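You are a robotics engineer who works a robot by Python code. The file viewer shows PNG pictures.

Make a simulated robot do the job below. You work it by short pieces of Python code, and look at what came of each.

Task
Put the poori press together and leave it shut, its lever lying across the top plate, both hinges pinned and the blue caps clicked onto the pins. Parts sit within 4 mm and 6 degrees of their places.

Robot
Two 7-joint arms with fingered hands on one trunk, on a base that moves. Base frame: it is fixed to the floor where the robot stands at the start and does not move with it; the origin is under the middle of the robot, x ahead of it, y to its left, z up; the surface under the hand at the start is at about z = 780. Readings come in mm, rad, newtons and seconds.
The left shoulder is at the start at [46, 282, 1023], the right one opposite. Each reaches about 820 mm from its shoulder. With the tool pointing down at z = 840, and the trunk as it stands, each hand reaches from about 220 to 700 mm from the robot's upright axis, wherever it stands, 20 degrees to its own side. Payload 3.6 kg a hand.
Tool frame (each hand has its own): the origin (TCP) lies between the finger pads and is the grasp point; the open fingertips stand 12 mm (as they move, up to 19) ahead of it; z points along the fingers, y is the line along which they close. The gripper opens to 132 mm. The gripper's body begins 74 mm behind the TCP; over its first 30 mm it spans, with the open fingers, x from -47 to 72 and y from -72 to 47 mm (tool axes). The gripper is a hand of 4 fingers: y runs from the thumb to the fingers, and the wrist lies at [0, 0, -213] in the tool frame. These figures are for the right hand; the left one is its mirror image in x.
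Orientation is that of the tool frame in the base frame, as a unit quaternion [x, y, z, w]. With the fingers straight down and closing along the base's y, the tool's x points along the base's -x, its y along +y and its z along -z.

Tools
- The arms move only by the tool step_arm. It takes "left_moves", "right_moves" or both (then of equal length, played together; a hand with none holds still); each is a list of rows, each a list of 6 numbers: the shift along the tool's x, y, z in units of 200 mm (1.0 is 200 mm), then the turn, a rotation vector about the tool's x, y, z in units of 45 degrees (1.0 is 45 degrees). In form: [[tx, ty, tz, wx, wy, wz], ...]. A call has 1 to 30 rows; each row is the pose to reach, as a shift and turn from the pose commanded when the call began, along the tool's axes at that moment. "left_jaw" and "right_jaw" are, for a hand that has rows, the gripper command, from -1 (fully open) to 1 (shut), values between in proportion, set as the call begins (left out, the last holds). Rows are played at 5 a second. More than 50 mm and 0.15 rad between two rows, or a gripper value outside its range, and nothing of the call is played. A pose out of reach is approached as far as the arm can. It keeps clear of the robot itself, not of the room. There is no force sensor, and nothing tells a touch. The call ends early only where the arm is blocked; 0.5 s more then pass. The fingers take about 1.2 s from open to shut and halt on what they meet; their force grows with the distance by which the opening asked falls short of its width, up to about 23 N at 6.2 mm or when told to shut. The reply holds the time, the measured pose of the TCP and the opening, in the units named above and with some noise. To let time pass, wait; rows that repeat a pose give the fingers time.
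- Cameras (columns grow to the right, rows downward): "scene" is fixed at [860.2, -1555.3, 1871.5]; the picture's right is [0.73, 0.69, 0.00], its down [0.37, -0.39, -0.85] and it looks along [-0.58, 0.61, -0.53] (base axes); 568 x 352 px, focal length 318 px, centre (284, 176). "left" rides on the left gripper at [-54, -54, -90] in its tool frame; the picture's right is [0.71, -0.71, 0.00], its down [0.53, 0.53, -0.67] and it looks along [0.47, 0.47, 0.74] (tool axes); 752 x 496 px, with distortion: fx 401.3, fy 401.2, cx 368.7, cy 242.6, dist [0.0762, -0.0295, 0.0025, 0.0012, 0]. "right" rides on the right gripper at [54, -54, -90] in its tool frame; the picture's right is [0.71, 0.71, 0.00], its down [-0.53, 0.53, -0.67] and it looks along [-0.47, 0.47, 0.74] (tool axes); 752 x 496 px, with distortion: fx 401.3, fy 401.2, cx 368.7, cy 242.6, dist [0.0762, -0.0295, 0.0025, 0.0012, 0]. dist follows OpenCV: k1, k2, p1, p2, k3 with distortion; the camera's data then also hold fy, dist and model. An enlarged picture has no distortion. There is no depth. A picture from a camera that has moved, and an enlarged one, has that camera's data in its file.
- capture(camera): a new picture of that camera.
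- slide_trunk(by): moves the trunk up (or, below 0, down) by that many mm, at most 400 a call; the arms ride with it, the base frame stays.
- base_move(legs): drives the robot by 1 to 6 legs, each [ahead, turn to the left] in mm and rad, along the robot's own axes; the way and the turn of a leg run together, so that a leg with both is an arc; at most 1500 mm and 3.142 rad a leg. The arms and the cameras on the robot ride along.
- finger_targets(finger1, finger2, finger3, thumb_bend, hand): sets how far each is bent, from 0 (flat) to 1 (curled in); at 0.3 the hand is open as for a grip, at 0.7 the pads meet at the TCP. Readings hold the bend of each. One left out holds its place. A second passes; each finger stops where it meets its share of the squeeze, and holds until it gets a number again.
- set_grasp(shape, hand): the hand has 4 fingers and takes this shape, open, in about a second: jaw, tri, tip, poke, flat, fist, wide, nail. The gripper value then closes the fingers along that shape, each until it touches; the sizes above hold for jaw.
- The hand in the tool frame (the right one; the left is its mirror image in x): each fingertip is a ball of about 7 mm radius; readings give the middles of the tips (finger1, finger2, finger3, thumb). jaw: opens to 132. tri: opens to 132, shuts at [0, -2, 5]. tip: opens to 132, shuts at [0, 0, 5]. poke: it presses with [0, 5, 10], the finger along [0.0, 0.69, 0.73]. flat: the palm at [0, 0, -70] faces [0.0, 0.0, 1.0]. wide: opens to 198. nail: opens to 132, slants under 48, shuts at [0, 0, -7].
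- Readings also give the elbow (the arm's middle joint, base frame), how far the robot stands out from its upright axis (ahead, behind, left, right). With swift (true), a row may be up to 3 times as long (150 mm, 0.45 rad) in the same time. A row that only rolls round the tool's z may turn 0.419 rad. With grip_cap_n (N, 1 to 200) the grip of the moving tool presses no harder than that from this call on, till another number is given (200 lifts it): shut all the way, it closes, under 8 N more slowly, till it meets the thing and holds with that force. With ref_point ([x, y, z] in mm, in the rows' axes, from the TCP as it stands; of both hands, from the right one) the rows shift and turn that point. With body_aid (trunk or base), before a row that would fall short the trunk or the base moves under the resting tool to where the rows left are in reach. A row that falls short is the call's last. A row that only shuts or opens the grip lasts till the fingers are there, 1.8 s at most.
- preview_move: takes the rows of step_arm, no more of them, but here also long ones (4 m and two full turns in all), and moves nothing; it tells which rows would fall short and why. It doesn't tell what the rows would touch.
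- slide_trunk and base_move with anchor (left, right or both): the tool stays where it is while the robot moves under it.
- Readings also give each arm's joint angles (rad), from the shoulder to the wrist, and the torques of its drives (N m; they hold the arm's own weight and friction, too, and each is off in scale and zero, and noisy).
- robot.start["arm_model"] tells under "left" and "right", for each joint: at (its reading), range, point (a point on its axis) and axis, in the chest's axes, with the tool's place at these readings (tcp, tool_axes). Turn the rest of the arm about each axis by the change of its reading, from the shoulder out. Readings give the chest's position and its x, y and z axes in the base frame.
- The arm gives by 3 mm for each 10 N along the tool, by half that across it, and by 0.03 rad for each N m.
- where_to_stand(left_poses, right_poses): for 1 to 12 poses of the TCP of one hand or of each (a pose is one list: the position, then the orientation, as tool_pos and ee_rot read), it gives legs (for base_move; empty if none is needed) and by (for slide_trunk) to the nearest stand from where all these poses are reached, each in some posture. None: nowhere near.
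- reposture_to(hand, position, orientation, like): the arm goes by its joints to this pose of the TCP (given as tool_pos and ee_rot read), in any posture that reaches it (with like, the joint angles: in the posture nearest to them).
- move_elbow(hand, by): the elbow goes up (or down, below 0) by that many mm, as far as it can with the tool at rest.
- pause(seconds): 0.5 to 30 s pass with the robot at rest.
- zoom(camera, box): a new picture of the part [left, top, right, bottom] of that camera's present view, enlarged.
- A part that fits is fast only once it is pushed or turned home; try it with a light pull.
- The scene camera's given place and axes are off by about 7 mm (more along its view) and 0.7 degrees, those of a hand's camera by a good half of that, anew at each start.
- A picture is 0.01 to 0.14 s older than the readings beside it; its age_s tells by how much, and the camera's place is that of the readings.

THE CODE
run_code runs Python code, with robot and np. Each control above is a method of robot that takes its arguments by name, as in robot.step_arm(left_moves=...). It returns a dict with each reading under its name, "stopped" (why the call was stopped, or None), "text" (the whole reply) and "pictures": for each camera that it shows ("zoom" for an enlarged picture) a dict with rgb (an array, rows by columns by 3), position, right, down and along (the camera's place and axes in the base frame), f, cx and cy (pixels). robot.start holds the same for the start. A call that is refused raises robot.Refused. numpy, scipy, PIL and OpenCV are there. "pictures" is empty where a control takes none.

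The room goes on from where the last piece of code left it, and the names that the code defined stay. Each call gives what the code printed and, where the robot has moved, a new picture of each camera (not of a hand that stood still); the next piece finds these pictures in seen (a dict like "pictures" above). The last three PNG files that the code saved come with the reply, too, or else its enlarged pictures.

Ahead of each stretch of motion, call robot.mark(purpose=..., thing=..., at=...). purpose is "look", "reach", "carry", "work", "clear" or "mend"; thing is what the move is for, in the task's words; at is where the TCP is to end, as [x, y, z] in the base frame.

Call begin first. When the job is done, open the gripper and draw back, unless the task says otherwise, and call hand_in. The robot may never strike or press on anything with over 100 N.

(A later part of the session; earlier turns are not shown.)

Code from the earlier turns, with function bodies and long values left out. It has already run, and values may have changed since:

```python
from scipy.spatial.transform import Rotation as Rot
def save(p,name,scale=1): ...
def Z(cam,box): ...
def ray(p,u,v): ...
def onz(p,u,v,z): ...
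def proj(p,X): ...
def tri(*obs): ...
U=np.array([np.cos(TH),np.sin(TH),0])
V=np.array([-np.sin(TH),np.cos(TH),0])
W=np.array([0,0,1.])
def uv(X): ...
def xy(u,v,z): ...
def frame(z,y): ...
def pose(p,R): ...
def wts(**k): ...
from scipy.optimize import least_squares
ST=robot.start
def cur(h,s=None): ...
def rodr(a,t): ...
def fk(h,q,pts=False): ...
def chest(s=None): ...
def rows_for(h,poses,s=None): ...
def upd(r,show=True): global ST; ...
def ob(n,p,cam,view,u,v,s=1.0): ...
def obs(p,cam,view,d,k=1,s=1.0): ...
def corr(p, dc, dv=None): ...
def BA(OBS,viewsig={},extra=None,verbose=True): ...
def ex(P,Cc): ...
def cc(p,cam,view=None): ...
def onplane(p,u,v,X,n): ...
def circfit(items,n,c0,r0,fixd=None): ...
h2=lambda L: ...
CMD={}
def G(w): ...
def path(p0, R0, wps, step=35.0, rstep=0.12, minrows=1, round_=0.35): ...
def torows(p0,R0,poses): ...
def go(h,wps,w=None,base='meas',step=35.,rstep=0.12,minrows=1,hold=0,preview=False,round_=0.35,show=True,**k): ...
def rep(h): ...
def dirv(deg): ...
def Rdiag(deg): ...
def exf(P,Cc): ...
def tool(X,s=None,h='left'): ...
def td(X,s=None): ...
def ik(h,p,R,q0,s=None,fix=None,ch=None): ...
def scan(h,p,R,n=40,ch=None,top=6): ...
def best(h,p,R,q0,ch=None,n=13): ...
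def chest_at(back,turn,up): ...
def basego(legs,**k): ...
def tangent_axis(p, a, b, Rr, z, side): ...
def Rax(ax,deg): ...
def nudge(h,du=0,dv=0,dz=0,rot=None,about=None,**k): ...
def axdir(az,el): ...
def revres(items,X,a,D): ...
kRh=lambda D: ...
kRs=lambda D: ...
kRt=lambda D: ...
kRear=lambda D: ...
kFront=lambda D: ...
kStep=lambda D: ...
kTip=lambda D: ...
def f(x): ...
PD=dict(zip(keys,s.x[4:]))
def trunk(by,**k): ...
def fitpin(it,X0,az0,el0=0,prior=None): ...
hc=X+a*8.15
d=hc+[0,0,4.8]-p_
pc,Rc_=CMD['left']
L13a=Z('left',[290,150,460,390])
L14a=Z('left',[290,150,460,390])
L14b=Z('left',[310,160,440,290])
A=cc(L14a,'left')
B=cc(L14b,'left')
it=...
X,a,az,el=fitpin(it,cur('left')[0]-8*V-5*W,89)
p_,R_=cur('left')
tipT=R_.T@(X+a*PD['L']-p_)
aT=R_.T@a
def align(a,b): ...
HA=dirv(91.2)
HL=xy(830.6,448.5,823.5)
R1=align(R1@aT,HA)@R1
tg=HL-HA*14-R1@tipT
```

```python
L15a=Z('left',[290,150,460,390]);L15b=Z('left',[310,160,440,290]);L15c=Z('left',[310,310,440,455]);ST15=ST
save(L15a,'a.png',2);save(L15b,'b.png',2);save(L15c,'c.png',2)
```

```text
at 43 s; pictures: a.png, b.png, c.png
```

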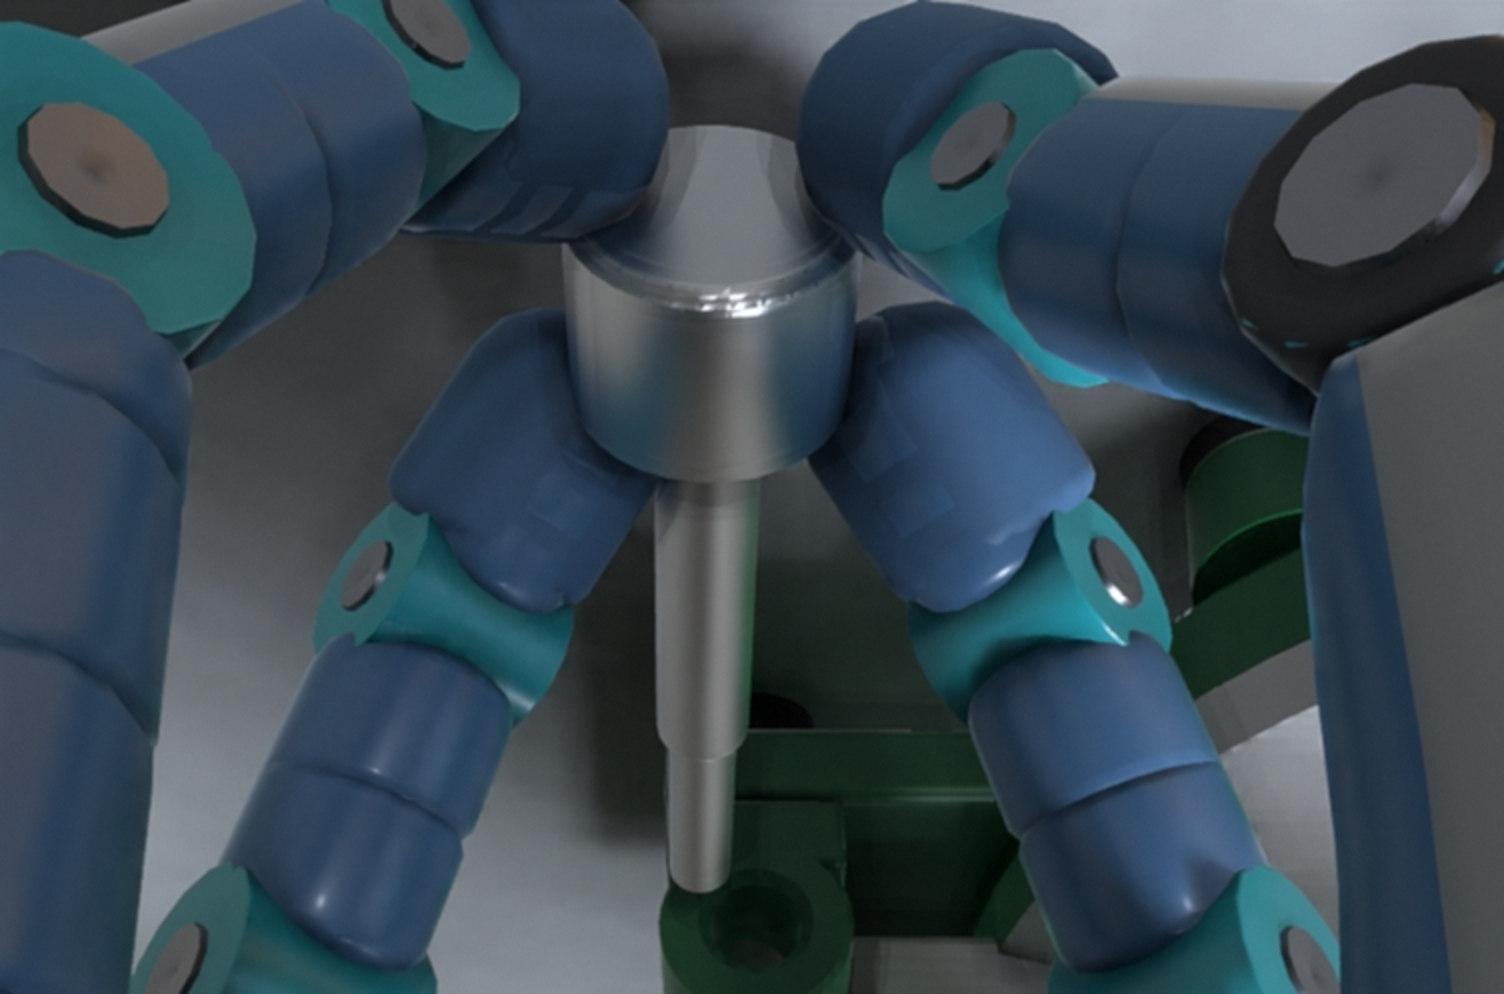

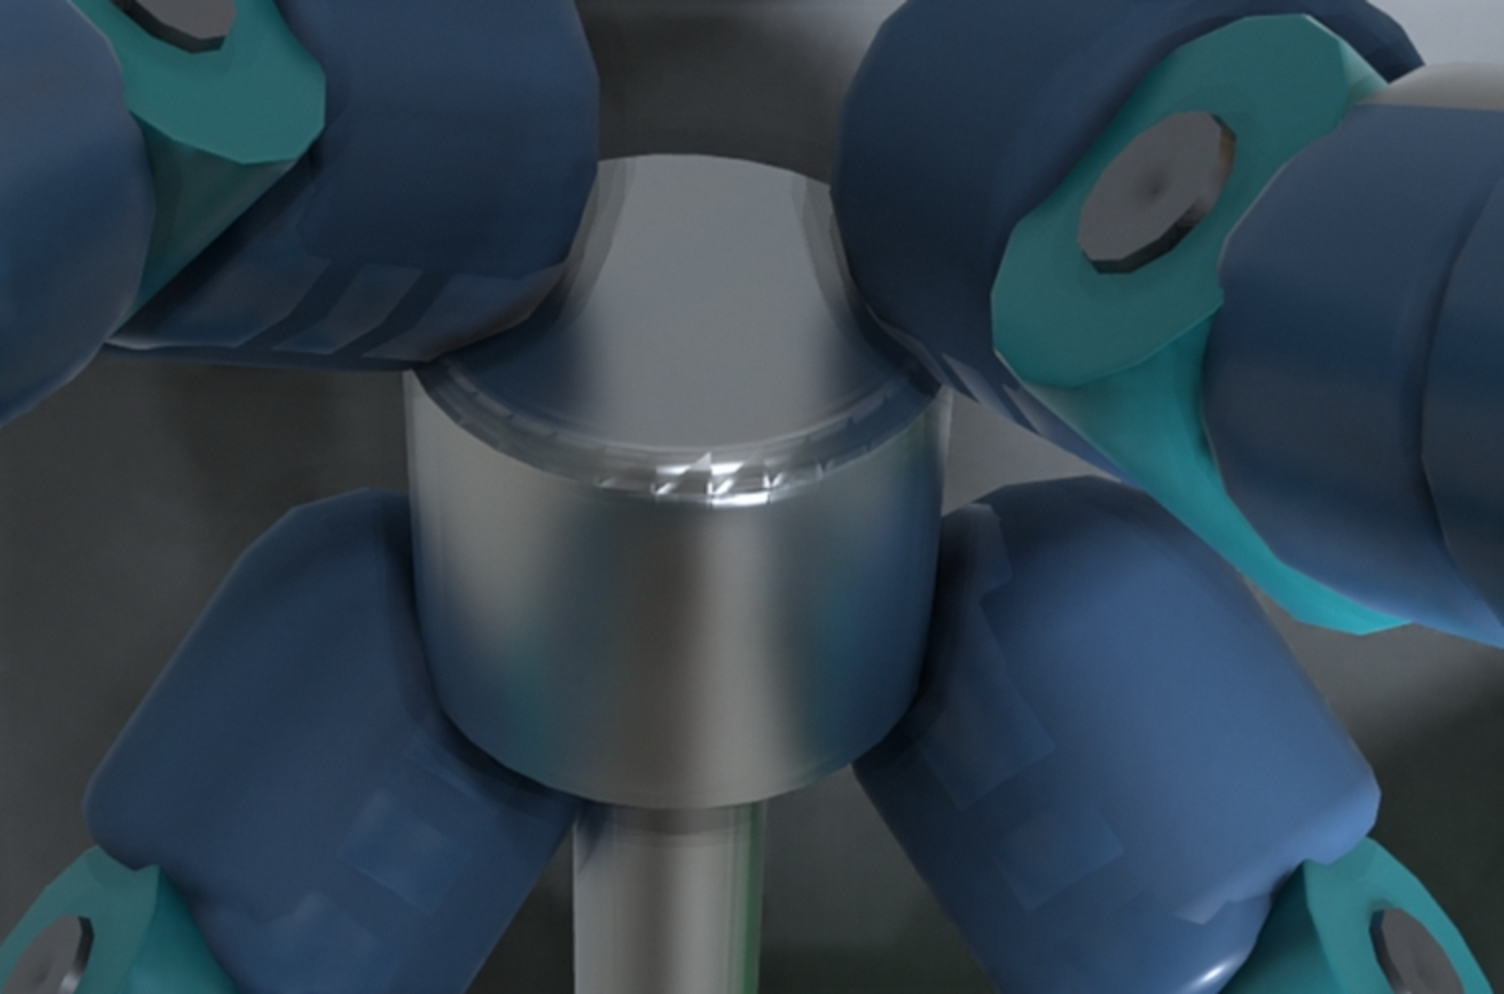

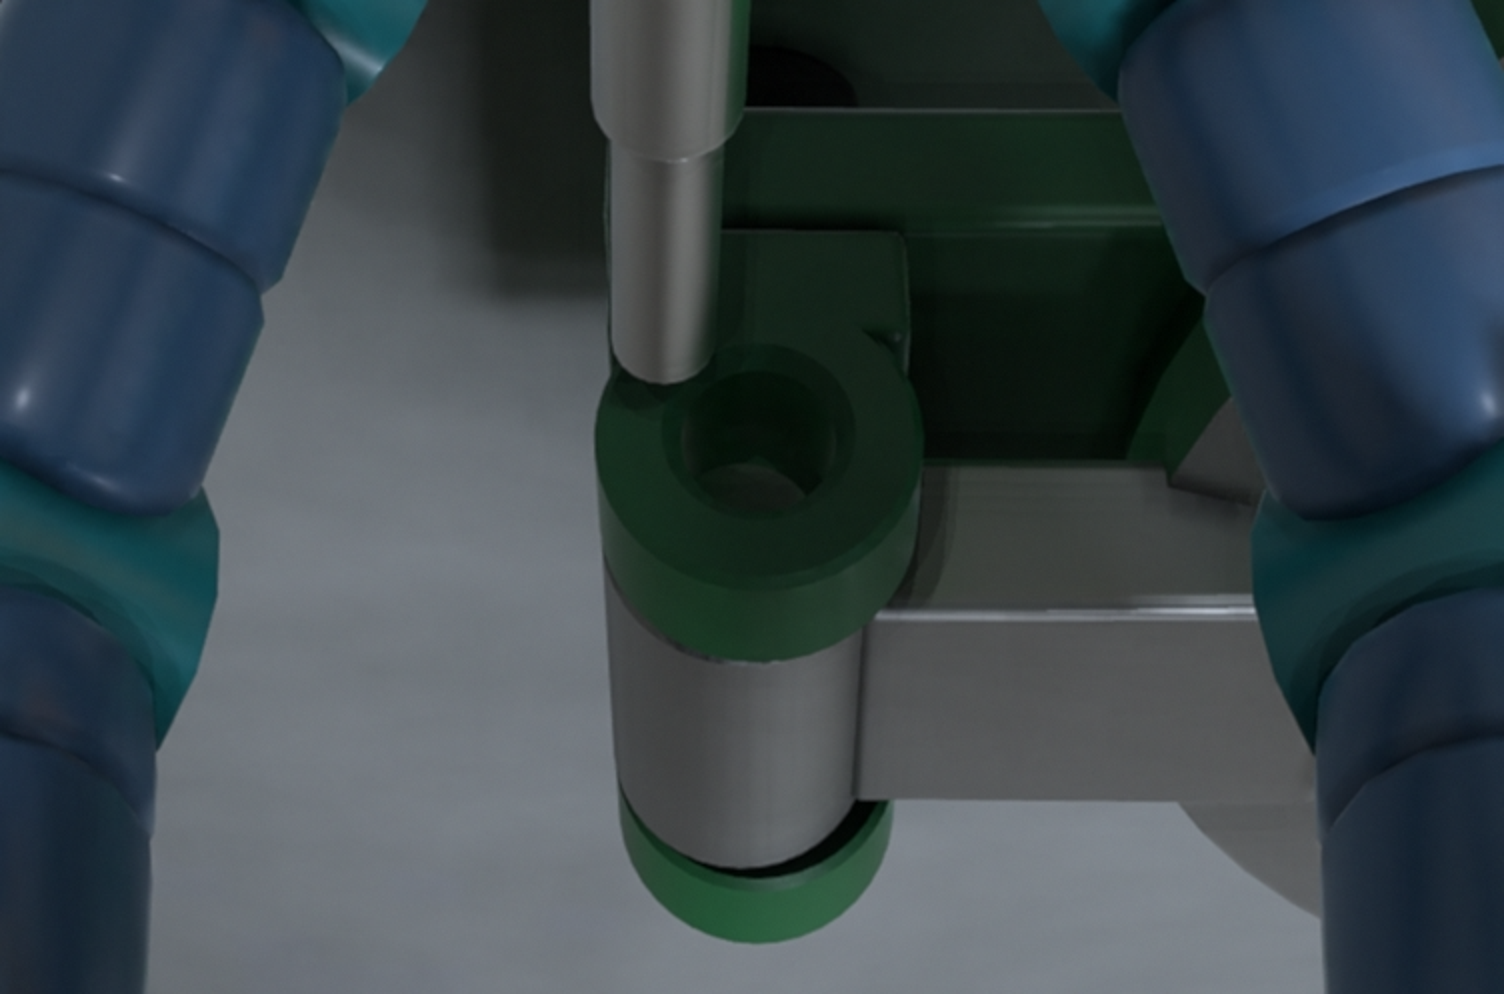

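```python
A=cc(L15a,'left');B=cc(L15b,'left');C_=cc(L15c,'left')
it=[(B,'rim',kRear,[(677,153),(677,449)]),(B,'side',kRh,[(404,400),(412,490),(949,400),(943,500)]),(B,'rim',kFront,[(675,801)]),
(B,'side',kRs,[(573,900),(765,820)]),(C_,'side',kRs,[(591,10),(751,10)]),(A,'side',kRs,[(655,520),(759,520)]),(C_,'rim',kStep,[(668,160)]),(C_,'side',kRt,[(610,170),(724,170),(611,330),(718,330)]),(C_,'rim',kTip,[(665,384)])]
X,a,az,el=fitpin(it,cur('left')[0]-8*V-5*W,89)
kE=lambda D:D['R']
itf=[(C_,'side',kE,[(595,440),(924,440),(620,810),(893,810)]),(C_,'rim',lambda D:(D['W']-0.7,D['R']),[(757,943)]),(C_,'rim',lambda D:(D['T']-0.7,D['R']),[(758,661)]),(C_,'rim',lambda D:(0.7,D['R']),[(758,589)]),(C_,'rim',lambda D:(0,D['Rc']),[(663,432),(855,432),(760,343),(760,519)]),(C_,'rim',lambda D:(D['W']-D['T']+0.7,D['R']),[(757,889)])]
for z0 in (822,823.5,825):
    def f(x):
        D=dict(zip(['R','W','T','Rc'],x[4:]));return revres(itf,x[:3],dirv(x[3]),D)+[x[2]-z0]
    s=least_squares(f,np.r_[HL,91,9,50,9,5.3]);print(z0,uv(s.x[:3]),s.x[3:],np.abs(s.fun).max().round(2))
```

```text
rear [835.56 356.73 823.28] az,el [89.39  0.39] tip [836.4  435.88 823.81] head c in hand [ 1.05 -1.32  4.28] tip in hand [72.03 -3.18  4.24] res 0.1
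822 [830.66 448.21 822.  ] [91.05  9.97 52.08 10.29  5.87] 0.05
823.5 [830.72 445.64 823.5 ] [91.05  9.81 51.24 10.14  5.78] 0.05
825 [830.78 443.06 825.  ] [91.05  9.64 50.4   9.99  5.68] 0.05
at 43 s; pictures: none, as the robot has not moved
```

```python
k=10/PD['Rh'];PD={n:v*k for n,v in PD.items()};print(PD)
X,a,az,el=fitpin(it,X,89)
FD=dict(R=10,W=52,T=10.2,Rc=5.87)
def fitfork(itf,X0,az0=91):
    s=least_squares(lambda x:revres(itf,x[:3],dirv(x[3]),FD),np.r_[X0,az0]);print('hole',uv(s.x[:3]),s.x[3],np.abs(s.fun).max().round(2));return s.x[:3],dirv(s.x[3])
HL,HA=fitfork(itf,HL)
def servo(h,X,a,Xt,at,**k):
    # move so that the held point X with axis a comes to Xt with axis at (all as seen at the present reading)
    p_,R_=cur(h);Q=align(a,at);pn=Xt+Q@(p_-X);pc,Rc_=CMD[h];print('shift',uv(pn-p_),'turn',np.degrees(uv(Rot.from_matrix(Q).as_rotvec())))
    return go(h,[(pc+pn-p_,Q@Rc_)],base='cmd',**k)
r=servo('left',X+a*PD['L'],a,HL-3*HA,HA,step=6)
L16b=Z('left',[310,160,440,290]);L16c=Z('left',[310,310,440,455])
save(L16b,'b.png',2);save(L16c,'c.png',2)
```

```text
{'Rh': np.float64(10.0), 'Rf': np.float64(8.954592941304277), 'Rs': np.float64(3.9981403869376586), 'Rt': np.float64(3.0383690362361455), 'Lh': np.float64(16.23854342326945), 'Ls': np.float64(56.174004060931786), 'L': np.float64(78.86033691900359)}
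rear [835.56 356.48 823.62] az,el [89.39  0.39] tip [836.39 435.33 824.15] head c in hand [ 0.8  -1.31  3.93] tip in hand [71.49 -3.16  3.89] res 0.1
hole [830.65 448.35 821.92] 91.05089197528564 0.06
shift [-3.61 10.02 -1.75] turn [-0.39 -0.01  1.66]
t 44.1 stopped None left uv [830.07 373.78 825.8 ] z [-0.004, -0.004, -1.0] y [0.672, 0.741, -0.006] w 17.5 bend [0.64, 0.64, 0.65, 0.65]
  err [ 1.21  0.25 -1.15] [ 0.11  0.27 -0.12]
  tips [[-16.8, 0.5, 5.0], [-0.5, 17.3, 5.0], [15.4, 0.2, 4.8], [-1.0, -14.3, 4.4]] 
  q [0.393, 2.08, -1.646, 1.381, -0.384, 0.745, -1.901] tq [0.8, 15.38, 0.84, -4.32, -0.17, 0.12, 0.05] elbow [ 628.36  453.43 1234.1 ] chest [  60.42  490.59 1107.8 ]
at 44 s; pictures: scene, left, b.png, c.png
```

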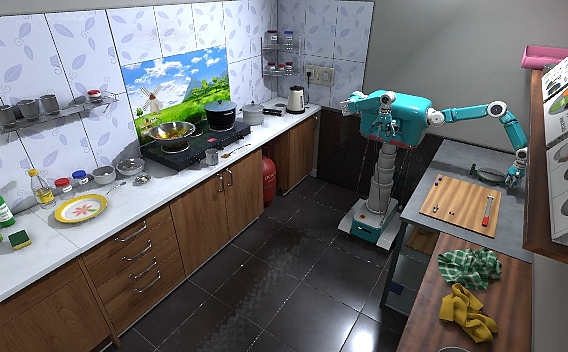

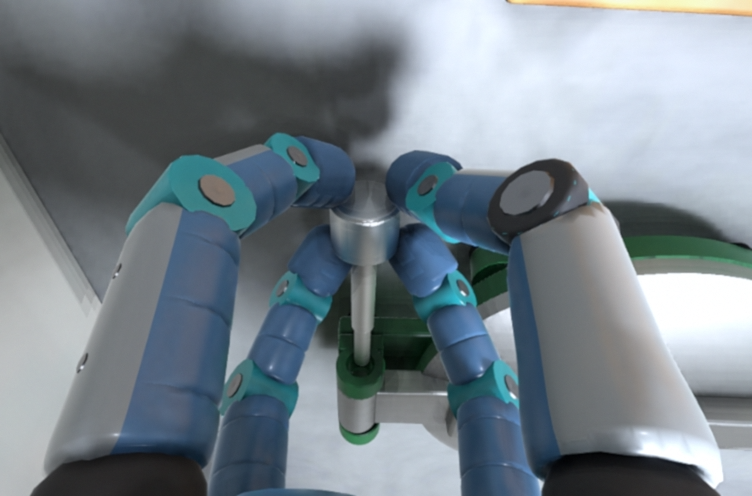

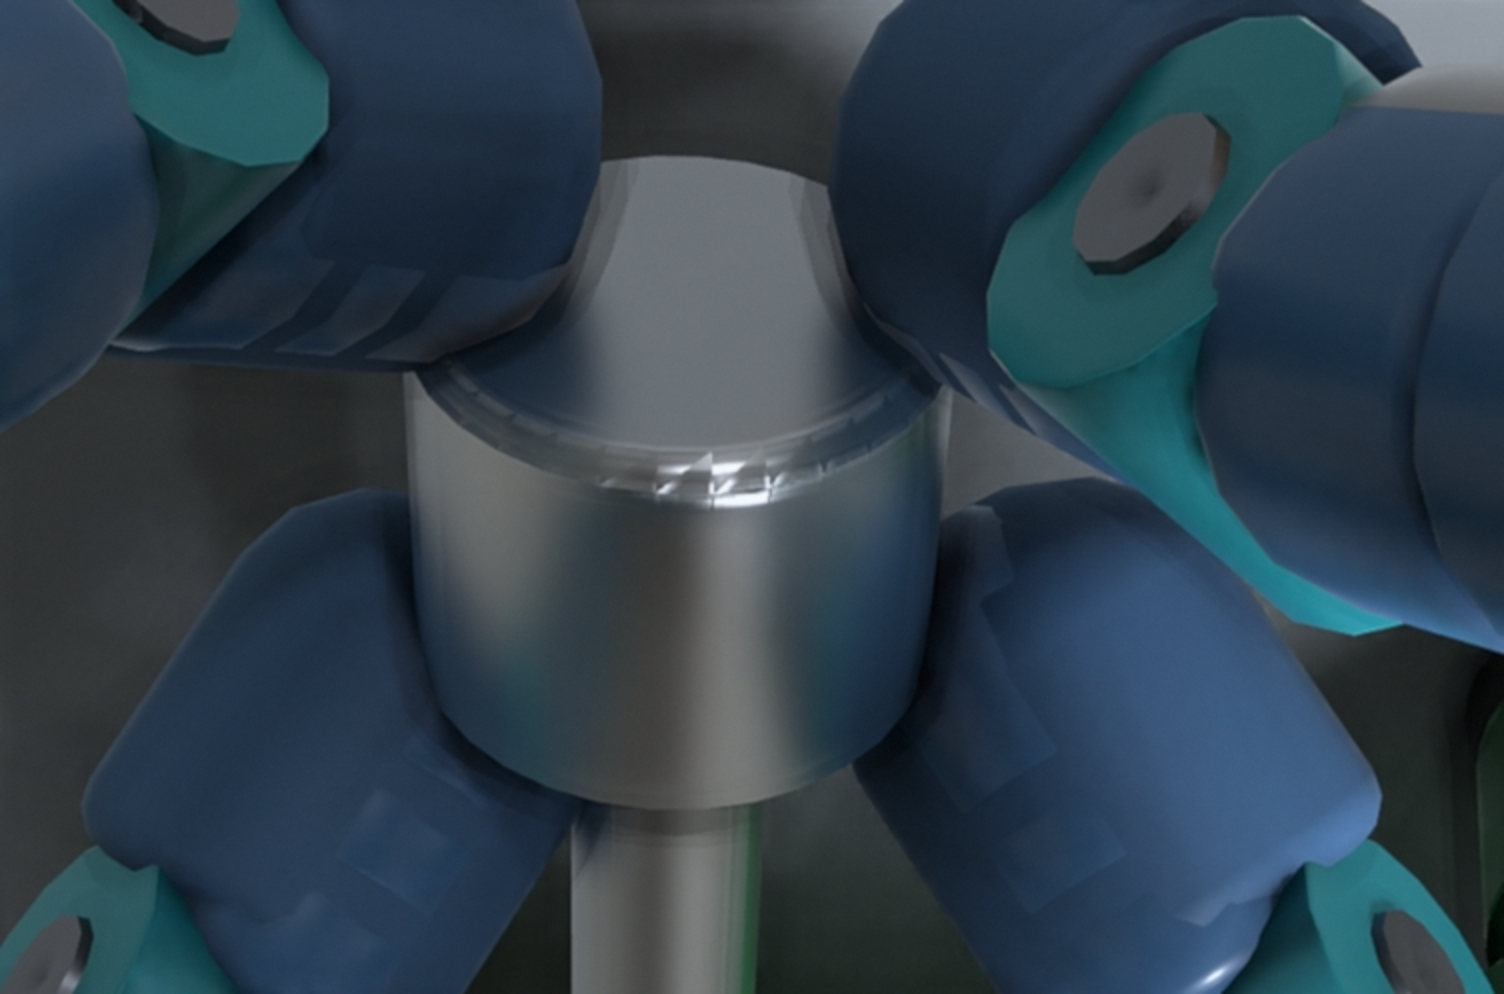

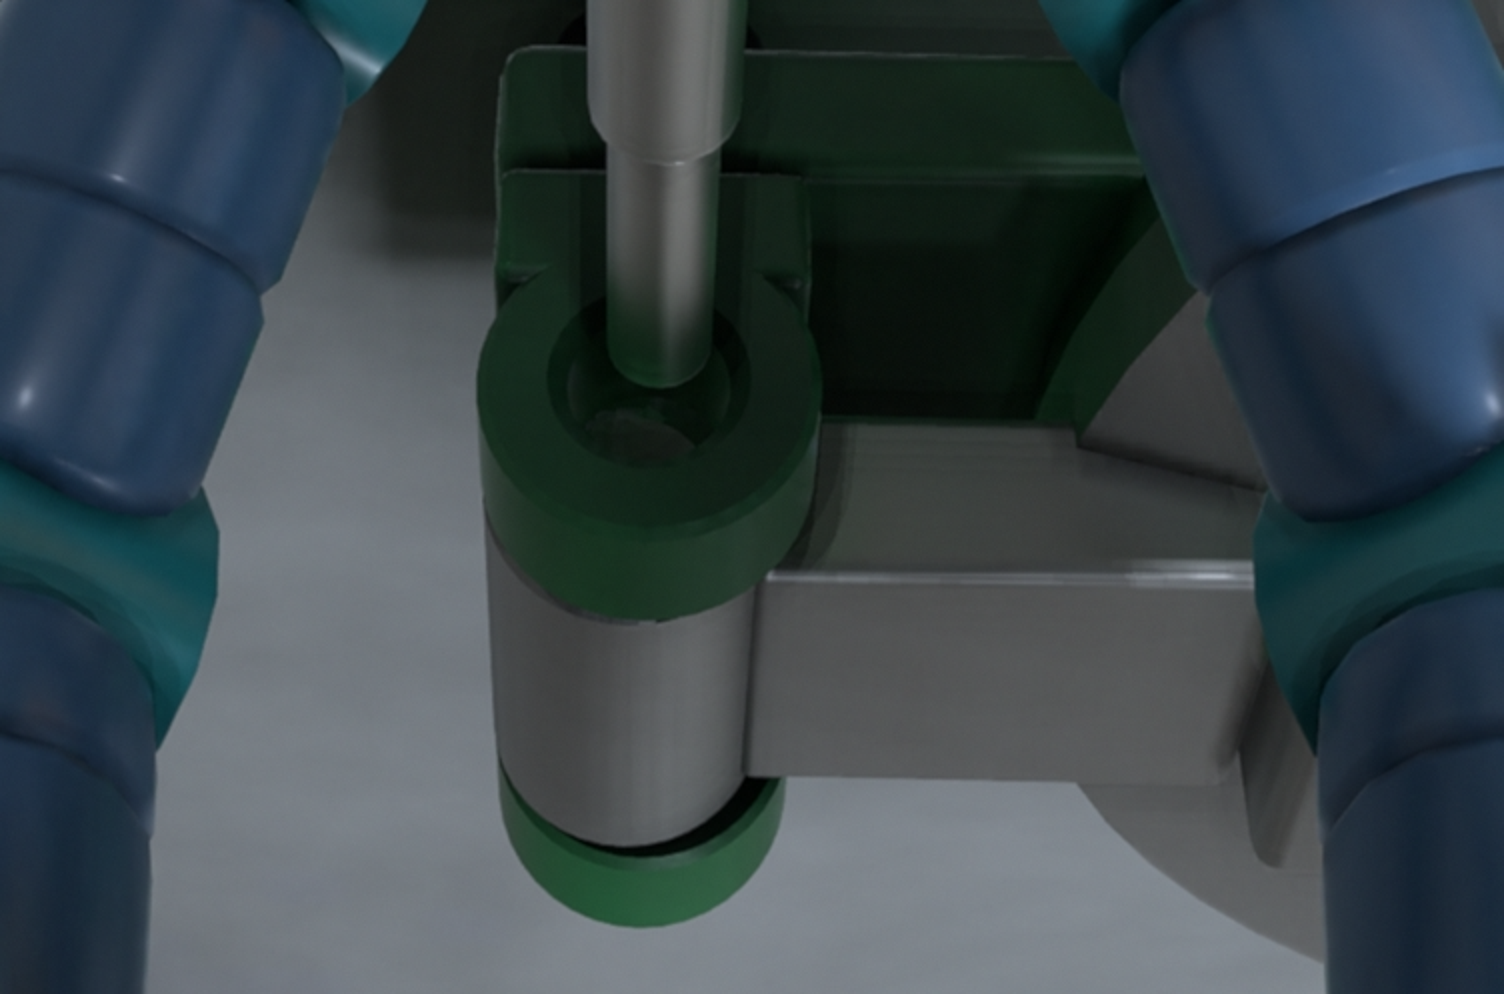

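```python
B=cc(L16b,'left');C_=cc(L16c,'left')
it=[(B,'rim',kRear,[(677,155),(677,450)]),(B,'side',kRh,[(404,400),(412,490),(949,400),(943,500)]),(B,'rim',kFront,[(673,803)]),
(B,'side',kRs,[(571,900),(763,820)]),(C_,'side',kRs,[(587,10),(747,10)]),(C_,'rim',kStep,[(664,163)]),(C_,'side',kRt,[(606,170),(720,170),(607,330),(713,330)]),(C_,'rim',kTip,[(660,387)])]
X,a,az,el=fitpin(it,X,91)
fW=lambda D:(D['W']-0.7,D['R']);fT=lambda D:(D['T']-0.7,D['R']);f0=lambda D:(0.7,D['R']);fC=lambda D:(0,D['Rc']);fI=lambda D:(D['W']-D['T']+0.7,D['R'])
itf=[(C_,'side',kE,[(476,385),(823,392),(499,785),(786,790)]),(C_,'rim',fW,[(641,927)]),(C_,'rim',fT,[(645,621)]),(C_,'rim',f0,[(647,540)]),(C_,'rim',fC,[(547,373),(750,378),(648,466)]),(C_,'rim',fI,[(641,868)])]
HL,HA=fitfork(itf,HL)
robot.mark(purpose='work',thing='hinge pin',at=[float(x) for x in HL-21*HA+4*W])
p_,R_=cur('left');tip=X+a*PD['L'];lat=(HL-tip)-HA*((HL-tip)@HA);print('lateral',uv(lat),'gap',(HL-tip)@HA)
lat[2]*=0.6
pc,Rc_=CMD['left']
r=go('left',[(pc+lat+HA*1.5,Rc_),(pc+lat+HA*30,Rc_)],base='cmd',step=5,round_=0.1)
L17b=Z('left',[310,160,440,290]);L17c=Z('left',[300,270,450,440])
save(L17c,'c.png',2)
```

```text
rear [831.97 350.01 834.63] az,el [91.1  -2.93] tip [830.47 428.76 830.6 ] head c in hand [-15.73  -0.94  -8.35] tip in hand [54.87 -3.04 -5.04] res 4.52
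hole [830.77 446.74 821.22] 91.08260616344901 0.1
lateral [ 0.65  0.01 -9.38] gap 17.975296392901306
t 47.2 stopped None left uv [830.75 404.01 820.9 ] z [0.0, -0.004, -1.0] y [0.67, 0.742, -0.003] w 18.4 bend [0.64, 0.64, 0.65, 0.65]
  err [ 1.81  0.47 -0.42] [ 0.11  0.01 -0.01]
  tips [[-16.8, 0.5, 5.0], [-0.5, 17.3, 5.0], [15.2, 0.2, 3.6], [0.6, -15.1, 5.4]] 
  q [0.389, 2.087, -1.738, 1.389, -0.272, 0.714, -2.03] tq [0.63, 14.38, -0.26, -4.04, -0.25, -0.27, -0.02] elbow [ 627.5   456.86 1232.8 ] chest [  59.91  490.58 1107.8 ]
at 47 s; pictures: scene, left, c.png
```

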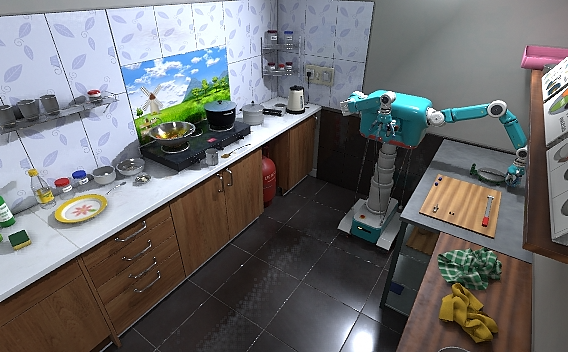

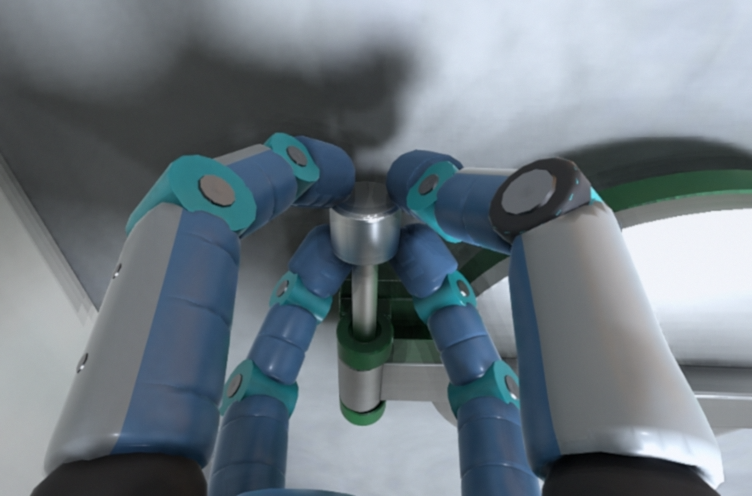

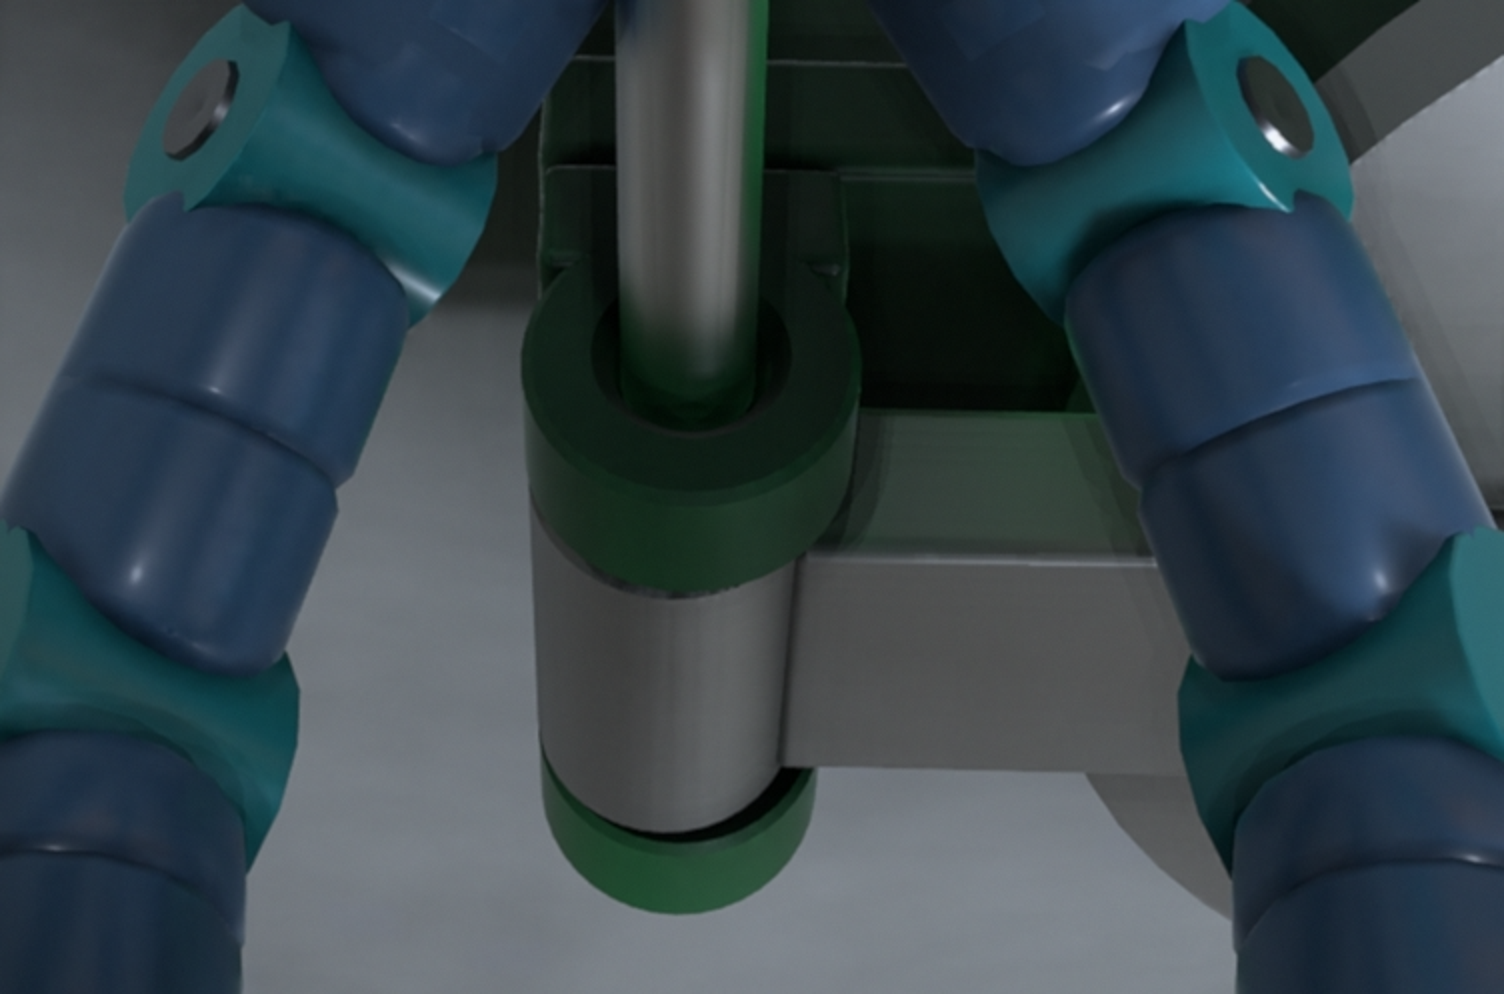

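```python
S17=Z('scene',[492,165,522,195]);L17a=Z('left',[290,150,460,390])
save(L17b,'b.png',2);save(S17,'c.png',2);save(L17a,'a.png',2)
```

```text
at 47 s; pictures: b.png, c.png, a.png
```

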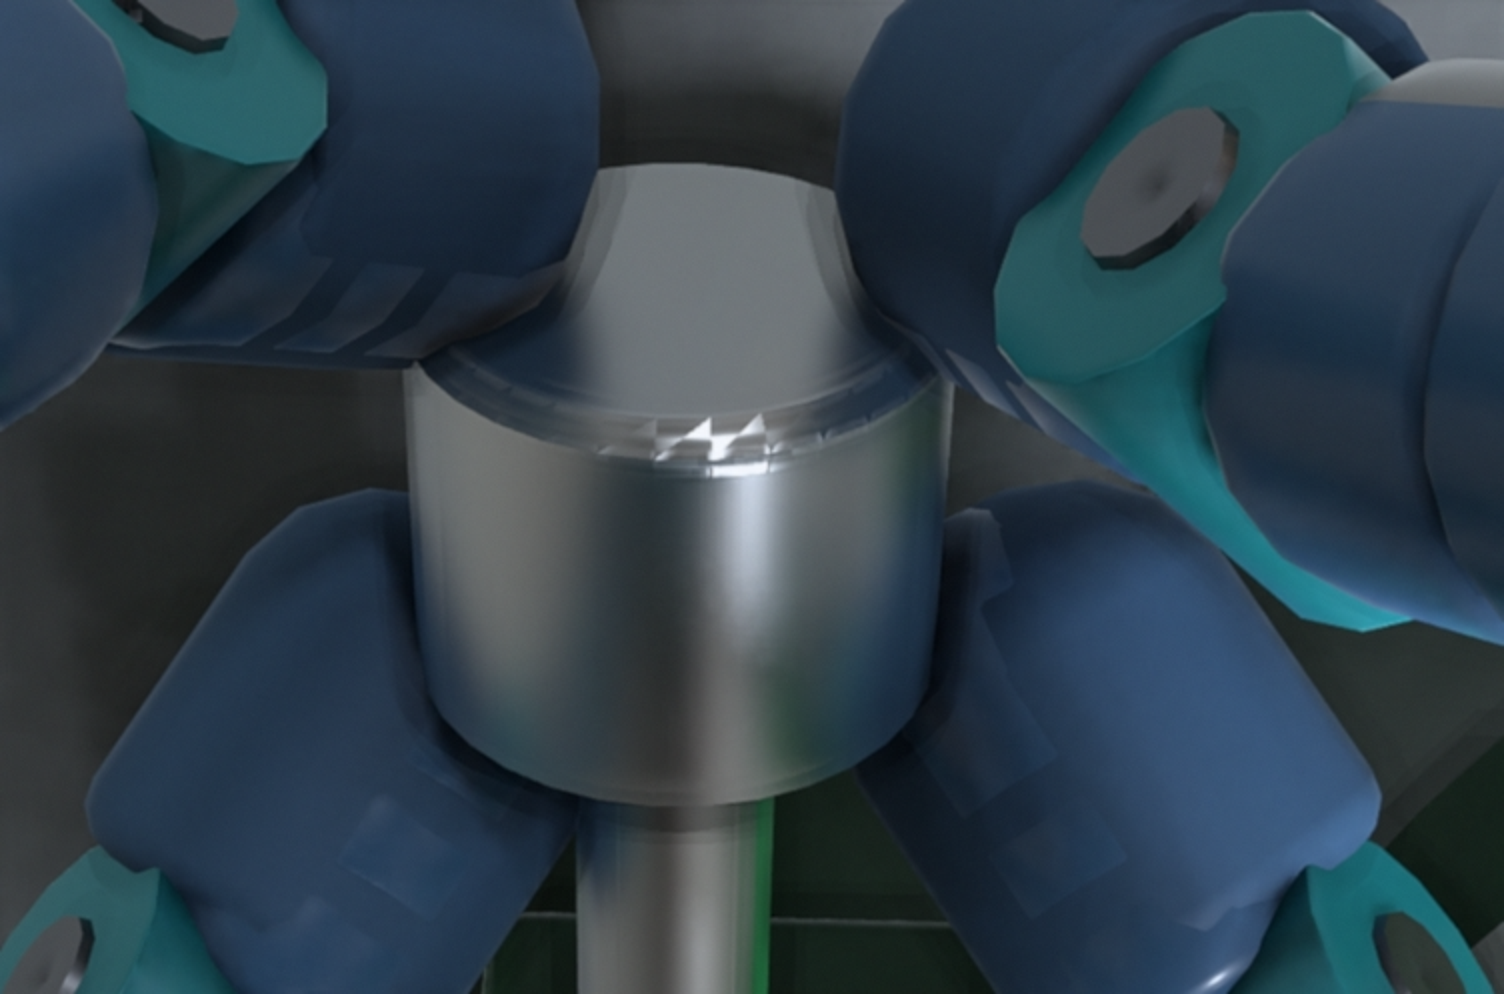

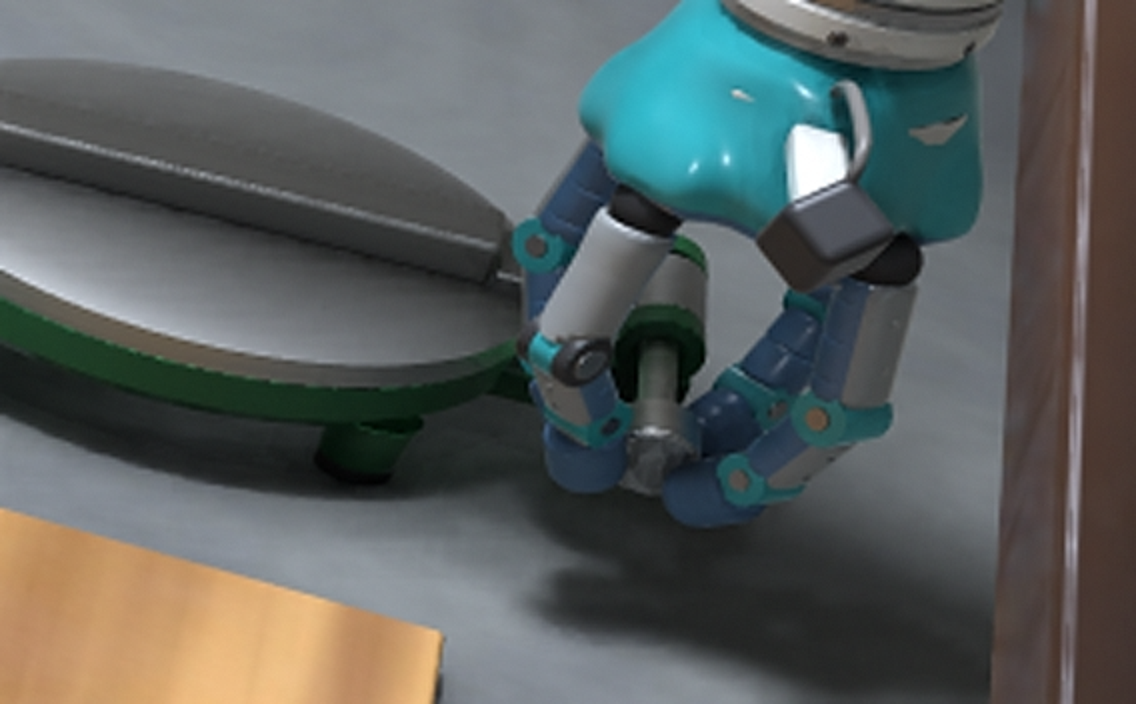

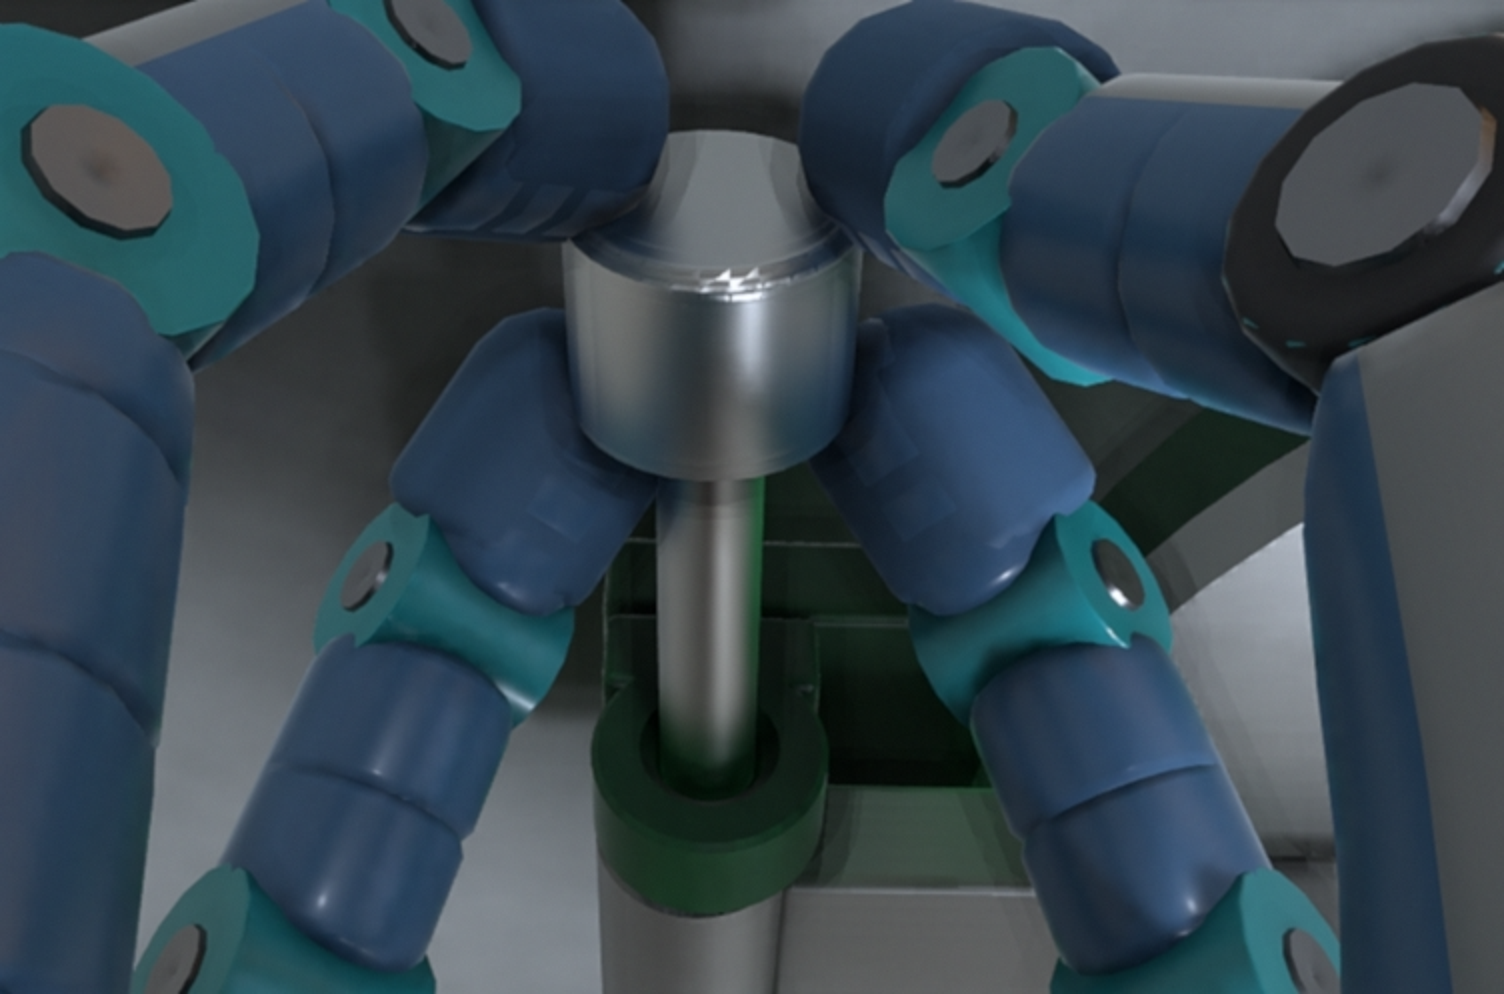

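```python
def fitpin(it,prior=None,h='left',a0=None):
    p_,R_=cur(h);a0=R_@np.array([1,1,0])/2**.5 if a0 is None else a0;X0=p_+R_[:,2]*4.5-a0*7.5
    az0=np.degrees(np.arctan2(a0@V,a0@U));el0=np.degrees(np.arcsin(a0[2]))
    def f(x): return revres(it,x[:3],axdir(x[3],x[4]),PD)+(prior(x) if prior else [])
    s=least_squares(f,np.r_[X0,az0,el0]);a=axdir(s.x[3],s.x[4]);X=s.x[:3];res=np.abs(s.fun).max()
    print('rear',uv(X),'az,el',s.x[3:],'tip',uv(X+a*PD['L']),'head c in hand',td(X+a*8.15),'tip in hand',td(X+a*PD['L']),'res',res.round(2))
    assert res<0.4,'bad fit'
    return X,a,s.x[3],s.x[4]
B=cc(L17b,'left');C_=cc(L17c,'left')
it=[(B,'rim',kRear,[(680,162),(680,417)]),(B,'side',kRh,[(405,400),(411,490),(953,400),(946,500)]),(B,'rim',kFront,[(680,797)]),
(B,'side',kRs,[(577,900),(772,900)]),(C_,'side',kRs,[(615,60),(767,60),(620,290),(759,290)])]
X,a,az,el=fitpin(it)
itf=[(C_,'side',kE,[(521,365),(861,372),(542,780),(816,782)]),(C_,'rim',fW,[(679,914)]),(C_,'rim',fT,[(685,594)]),(C_,'rim',f0,[(688,506)]),(C_,'rim',fC,[(591,352),(792,355),(690,433)]),(C_,'rim',fI,[(679,854)])]
HL,HA=fitfork(itf,HL)
hc=X+a*8.15;print('head lateral',uv((HL-hc)-HA*((HL-hc)@HA)),'face ahead of tcp',(HL-cur('left')[0])@HA,'head gap',(HL-X)@HA-PD['Lh'])
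```

```text
rear [833.56 396.77 817.01] az,el [91.72  4.88] tip [831.21 475.31 823.72] head c in hand [ 0.76 -2.61  3.2 ] tip in hand [71.17 -4.06 -3.14] res 0.08
hole [831.81 449.51 821.9 ] 91.03024108368531 0.19
head lateral [-0.7  -0.01  4.2 ] face ahead of tcp 45.47751520644521 head gap 36.528428889794185
at 47 s; pictures: none, as the robot has not moved
```

```python
pc,Rc_=CMD['left'];lat=xy(-0.6,0,4.2)
r=go('left',[(pc+lat+HA*2,Rc_),(pc+lat+HA*24,Rc_)],base='cmd',step=5,round_=0.1)
L18a=Z('left',[280,150,460,420]);S18=Z('scene',[492,165,522,195])
save(L18a,'a.png',2);save(S18,'c.png',2)
```

```text
t 49.1 stopped None left uv [830.52 425.85 824.5 ] z [-0.003, -0.005, -1.0] y [0.672, 0.741, -0.006] w 19.0 bend [0.64, 0.64, 0.65, 0.65]
  err [ 2.61 -1.68 -1.02] [ 0.06  0.16 -0.12]
  tips [[-16.8, 0.5, 5.0], [-0.5, 17.3, 5.0], [15.2, 0.2, 3.6], [-0.5, -13.7, 5.4]] 
  q [0.4, 2.11, -1.813, 1.408, -0.188, 0.702, -2.133] tq [-1.1, 14.45, -1.16, -4.23, -0.53, -0.05, 0.06] elbow [ 629.3   460.89 1239.7 ] chest [  60.09  490.45 1107.8 ]
at 49 s; pictures: scene, left, a.png, c.png
```

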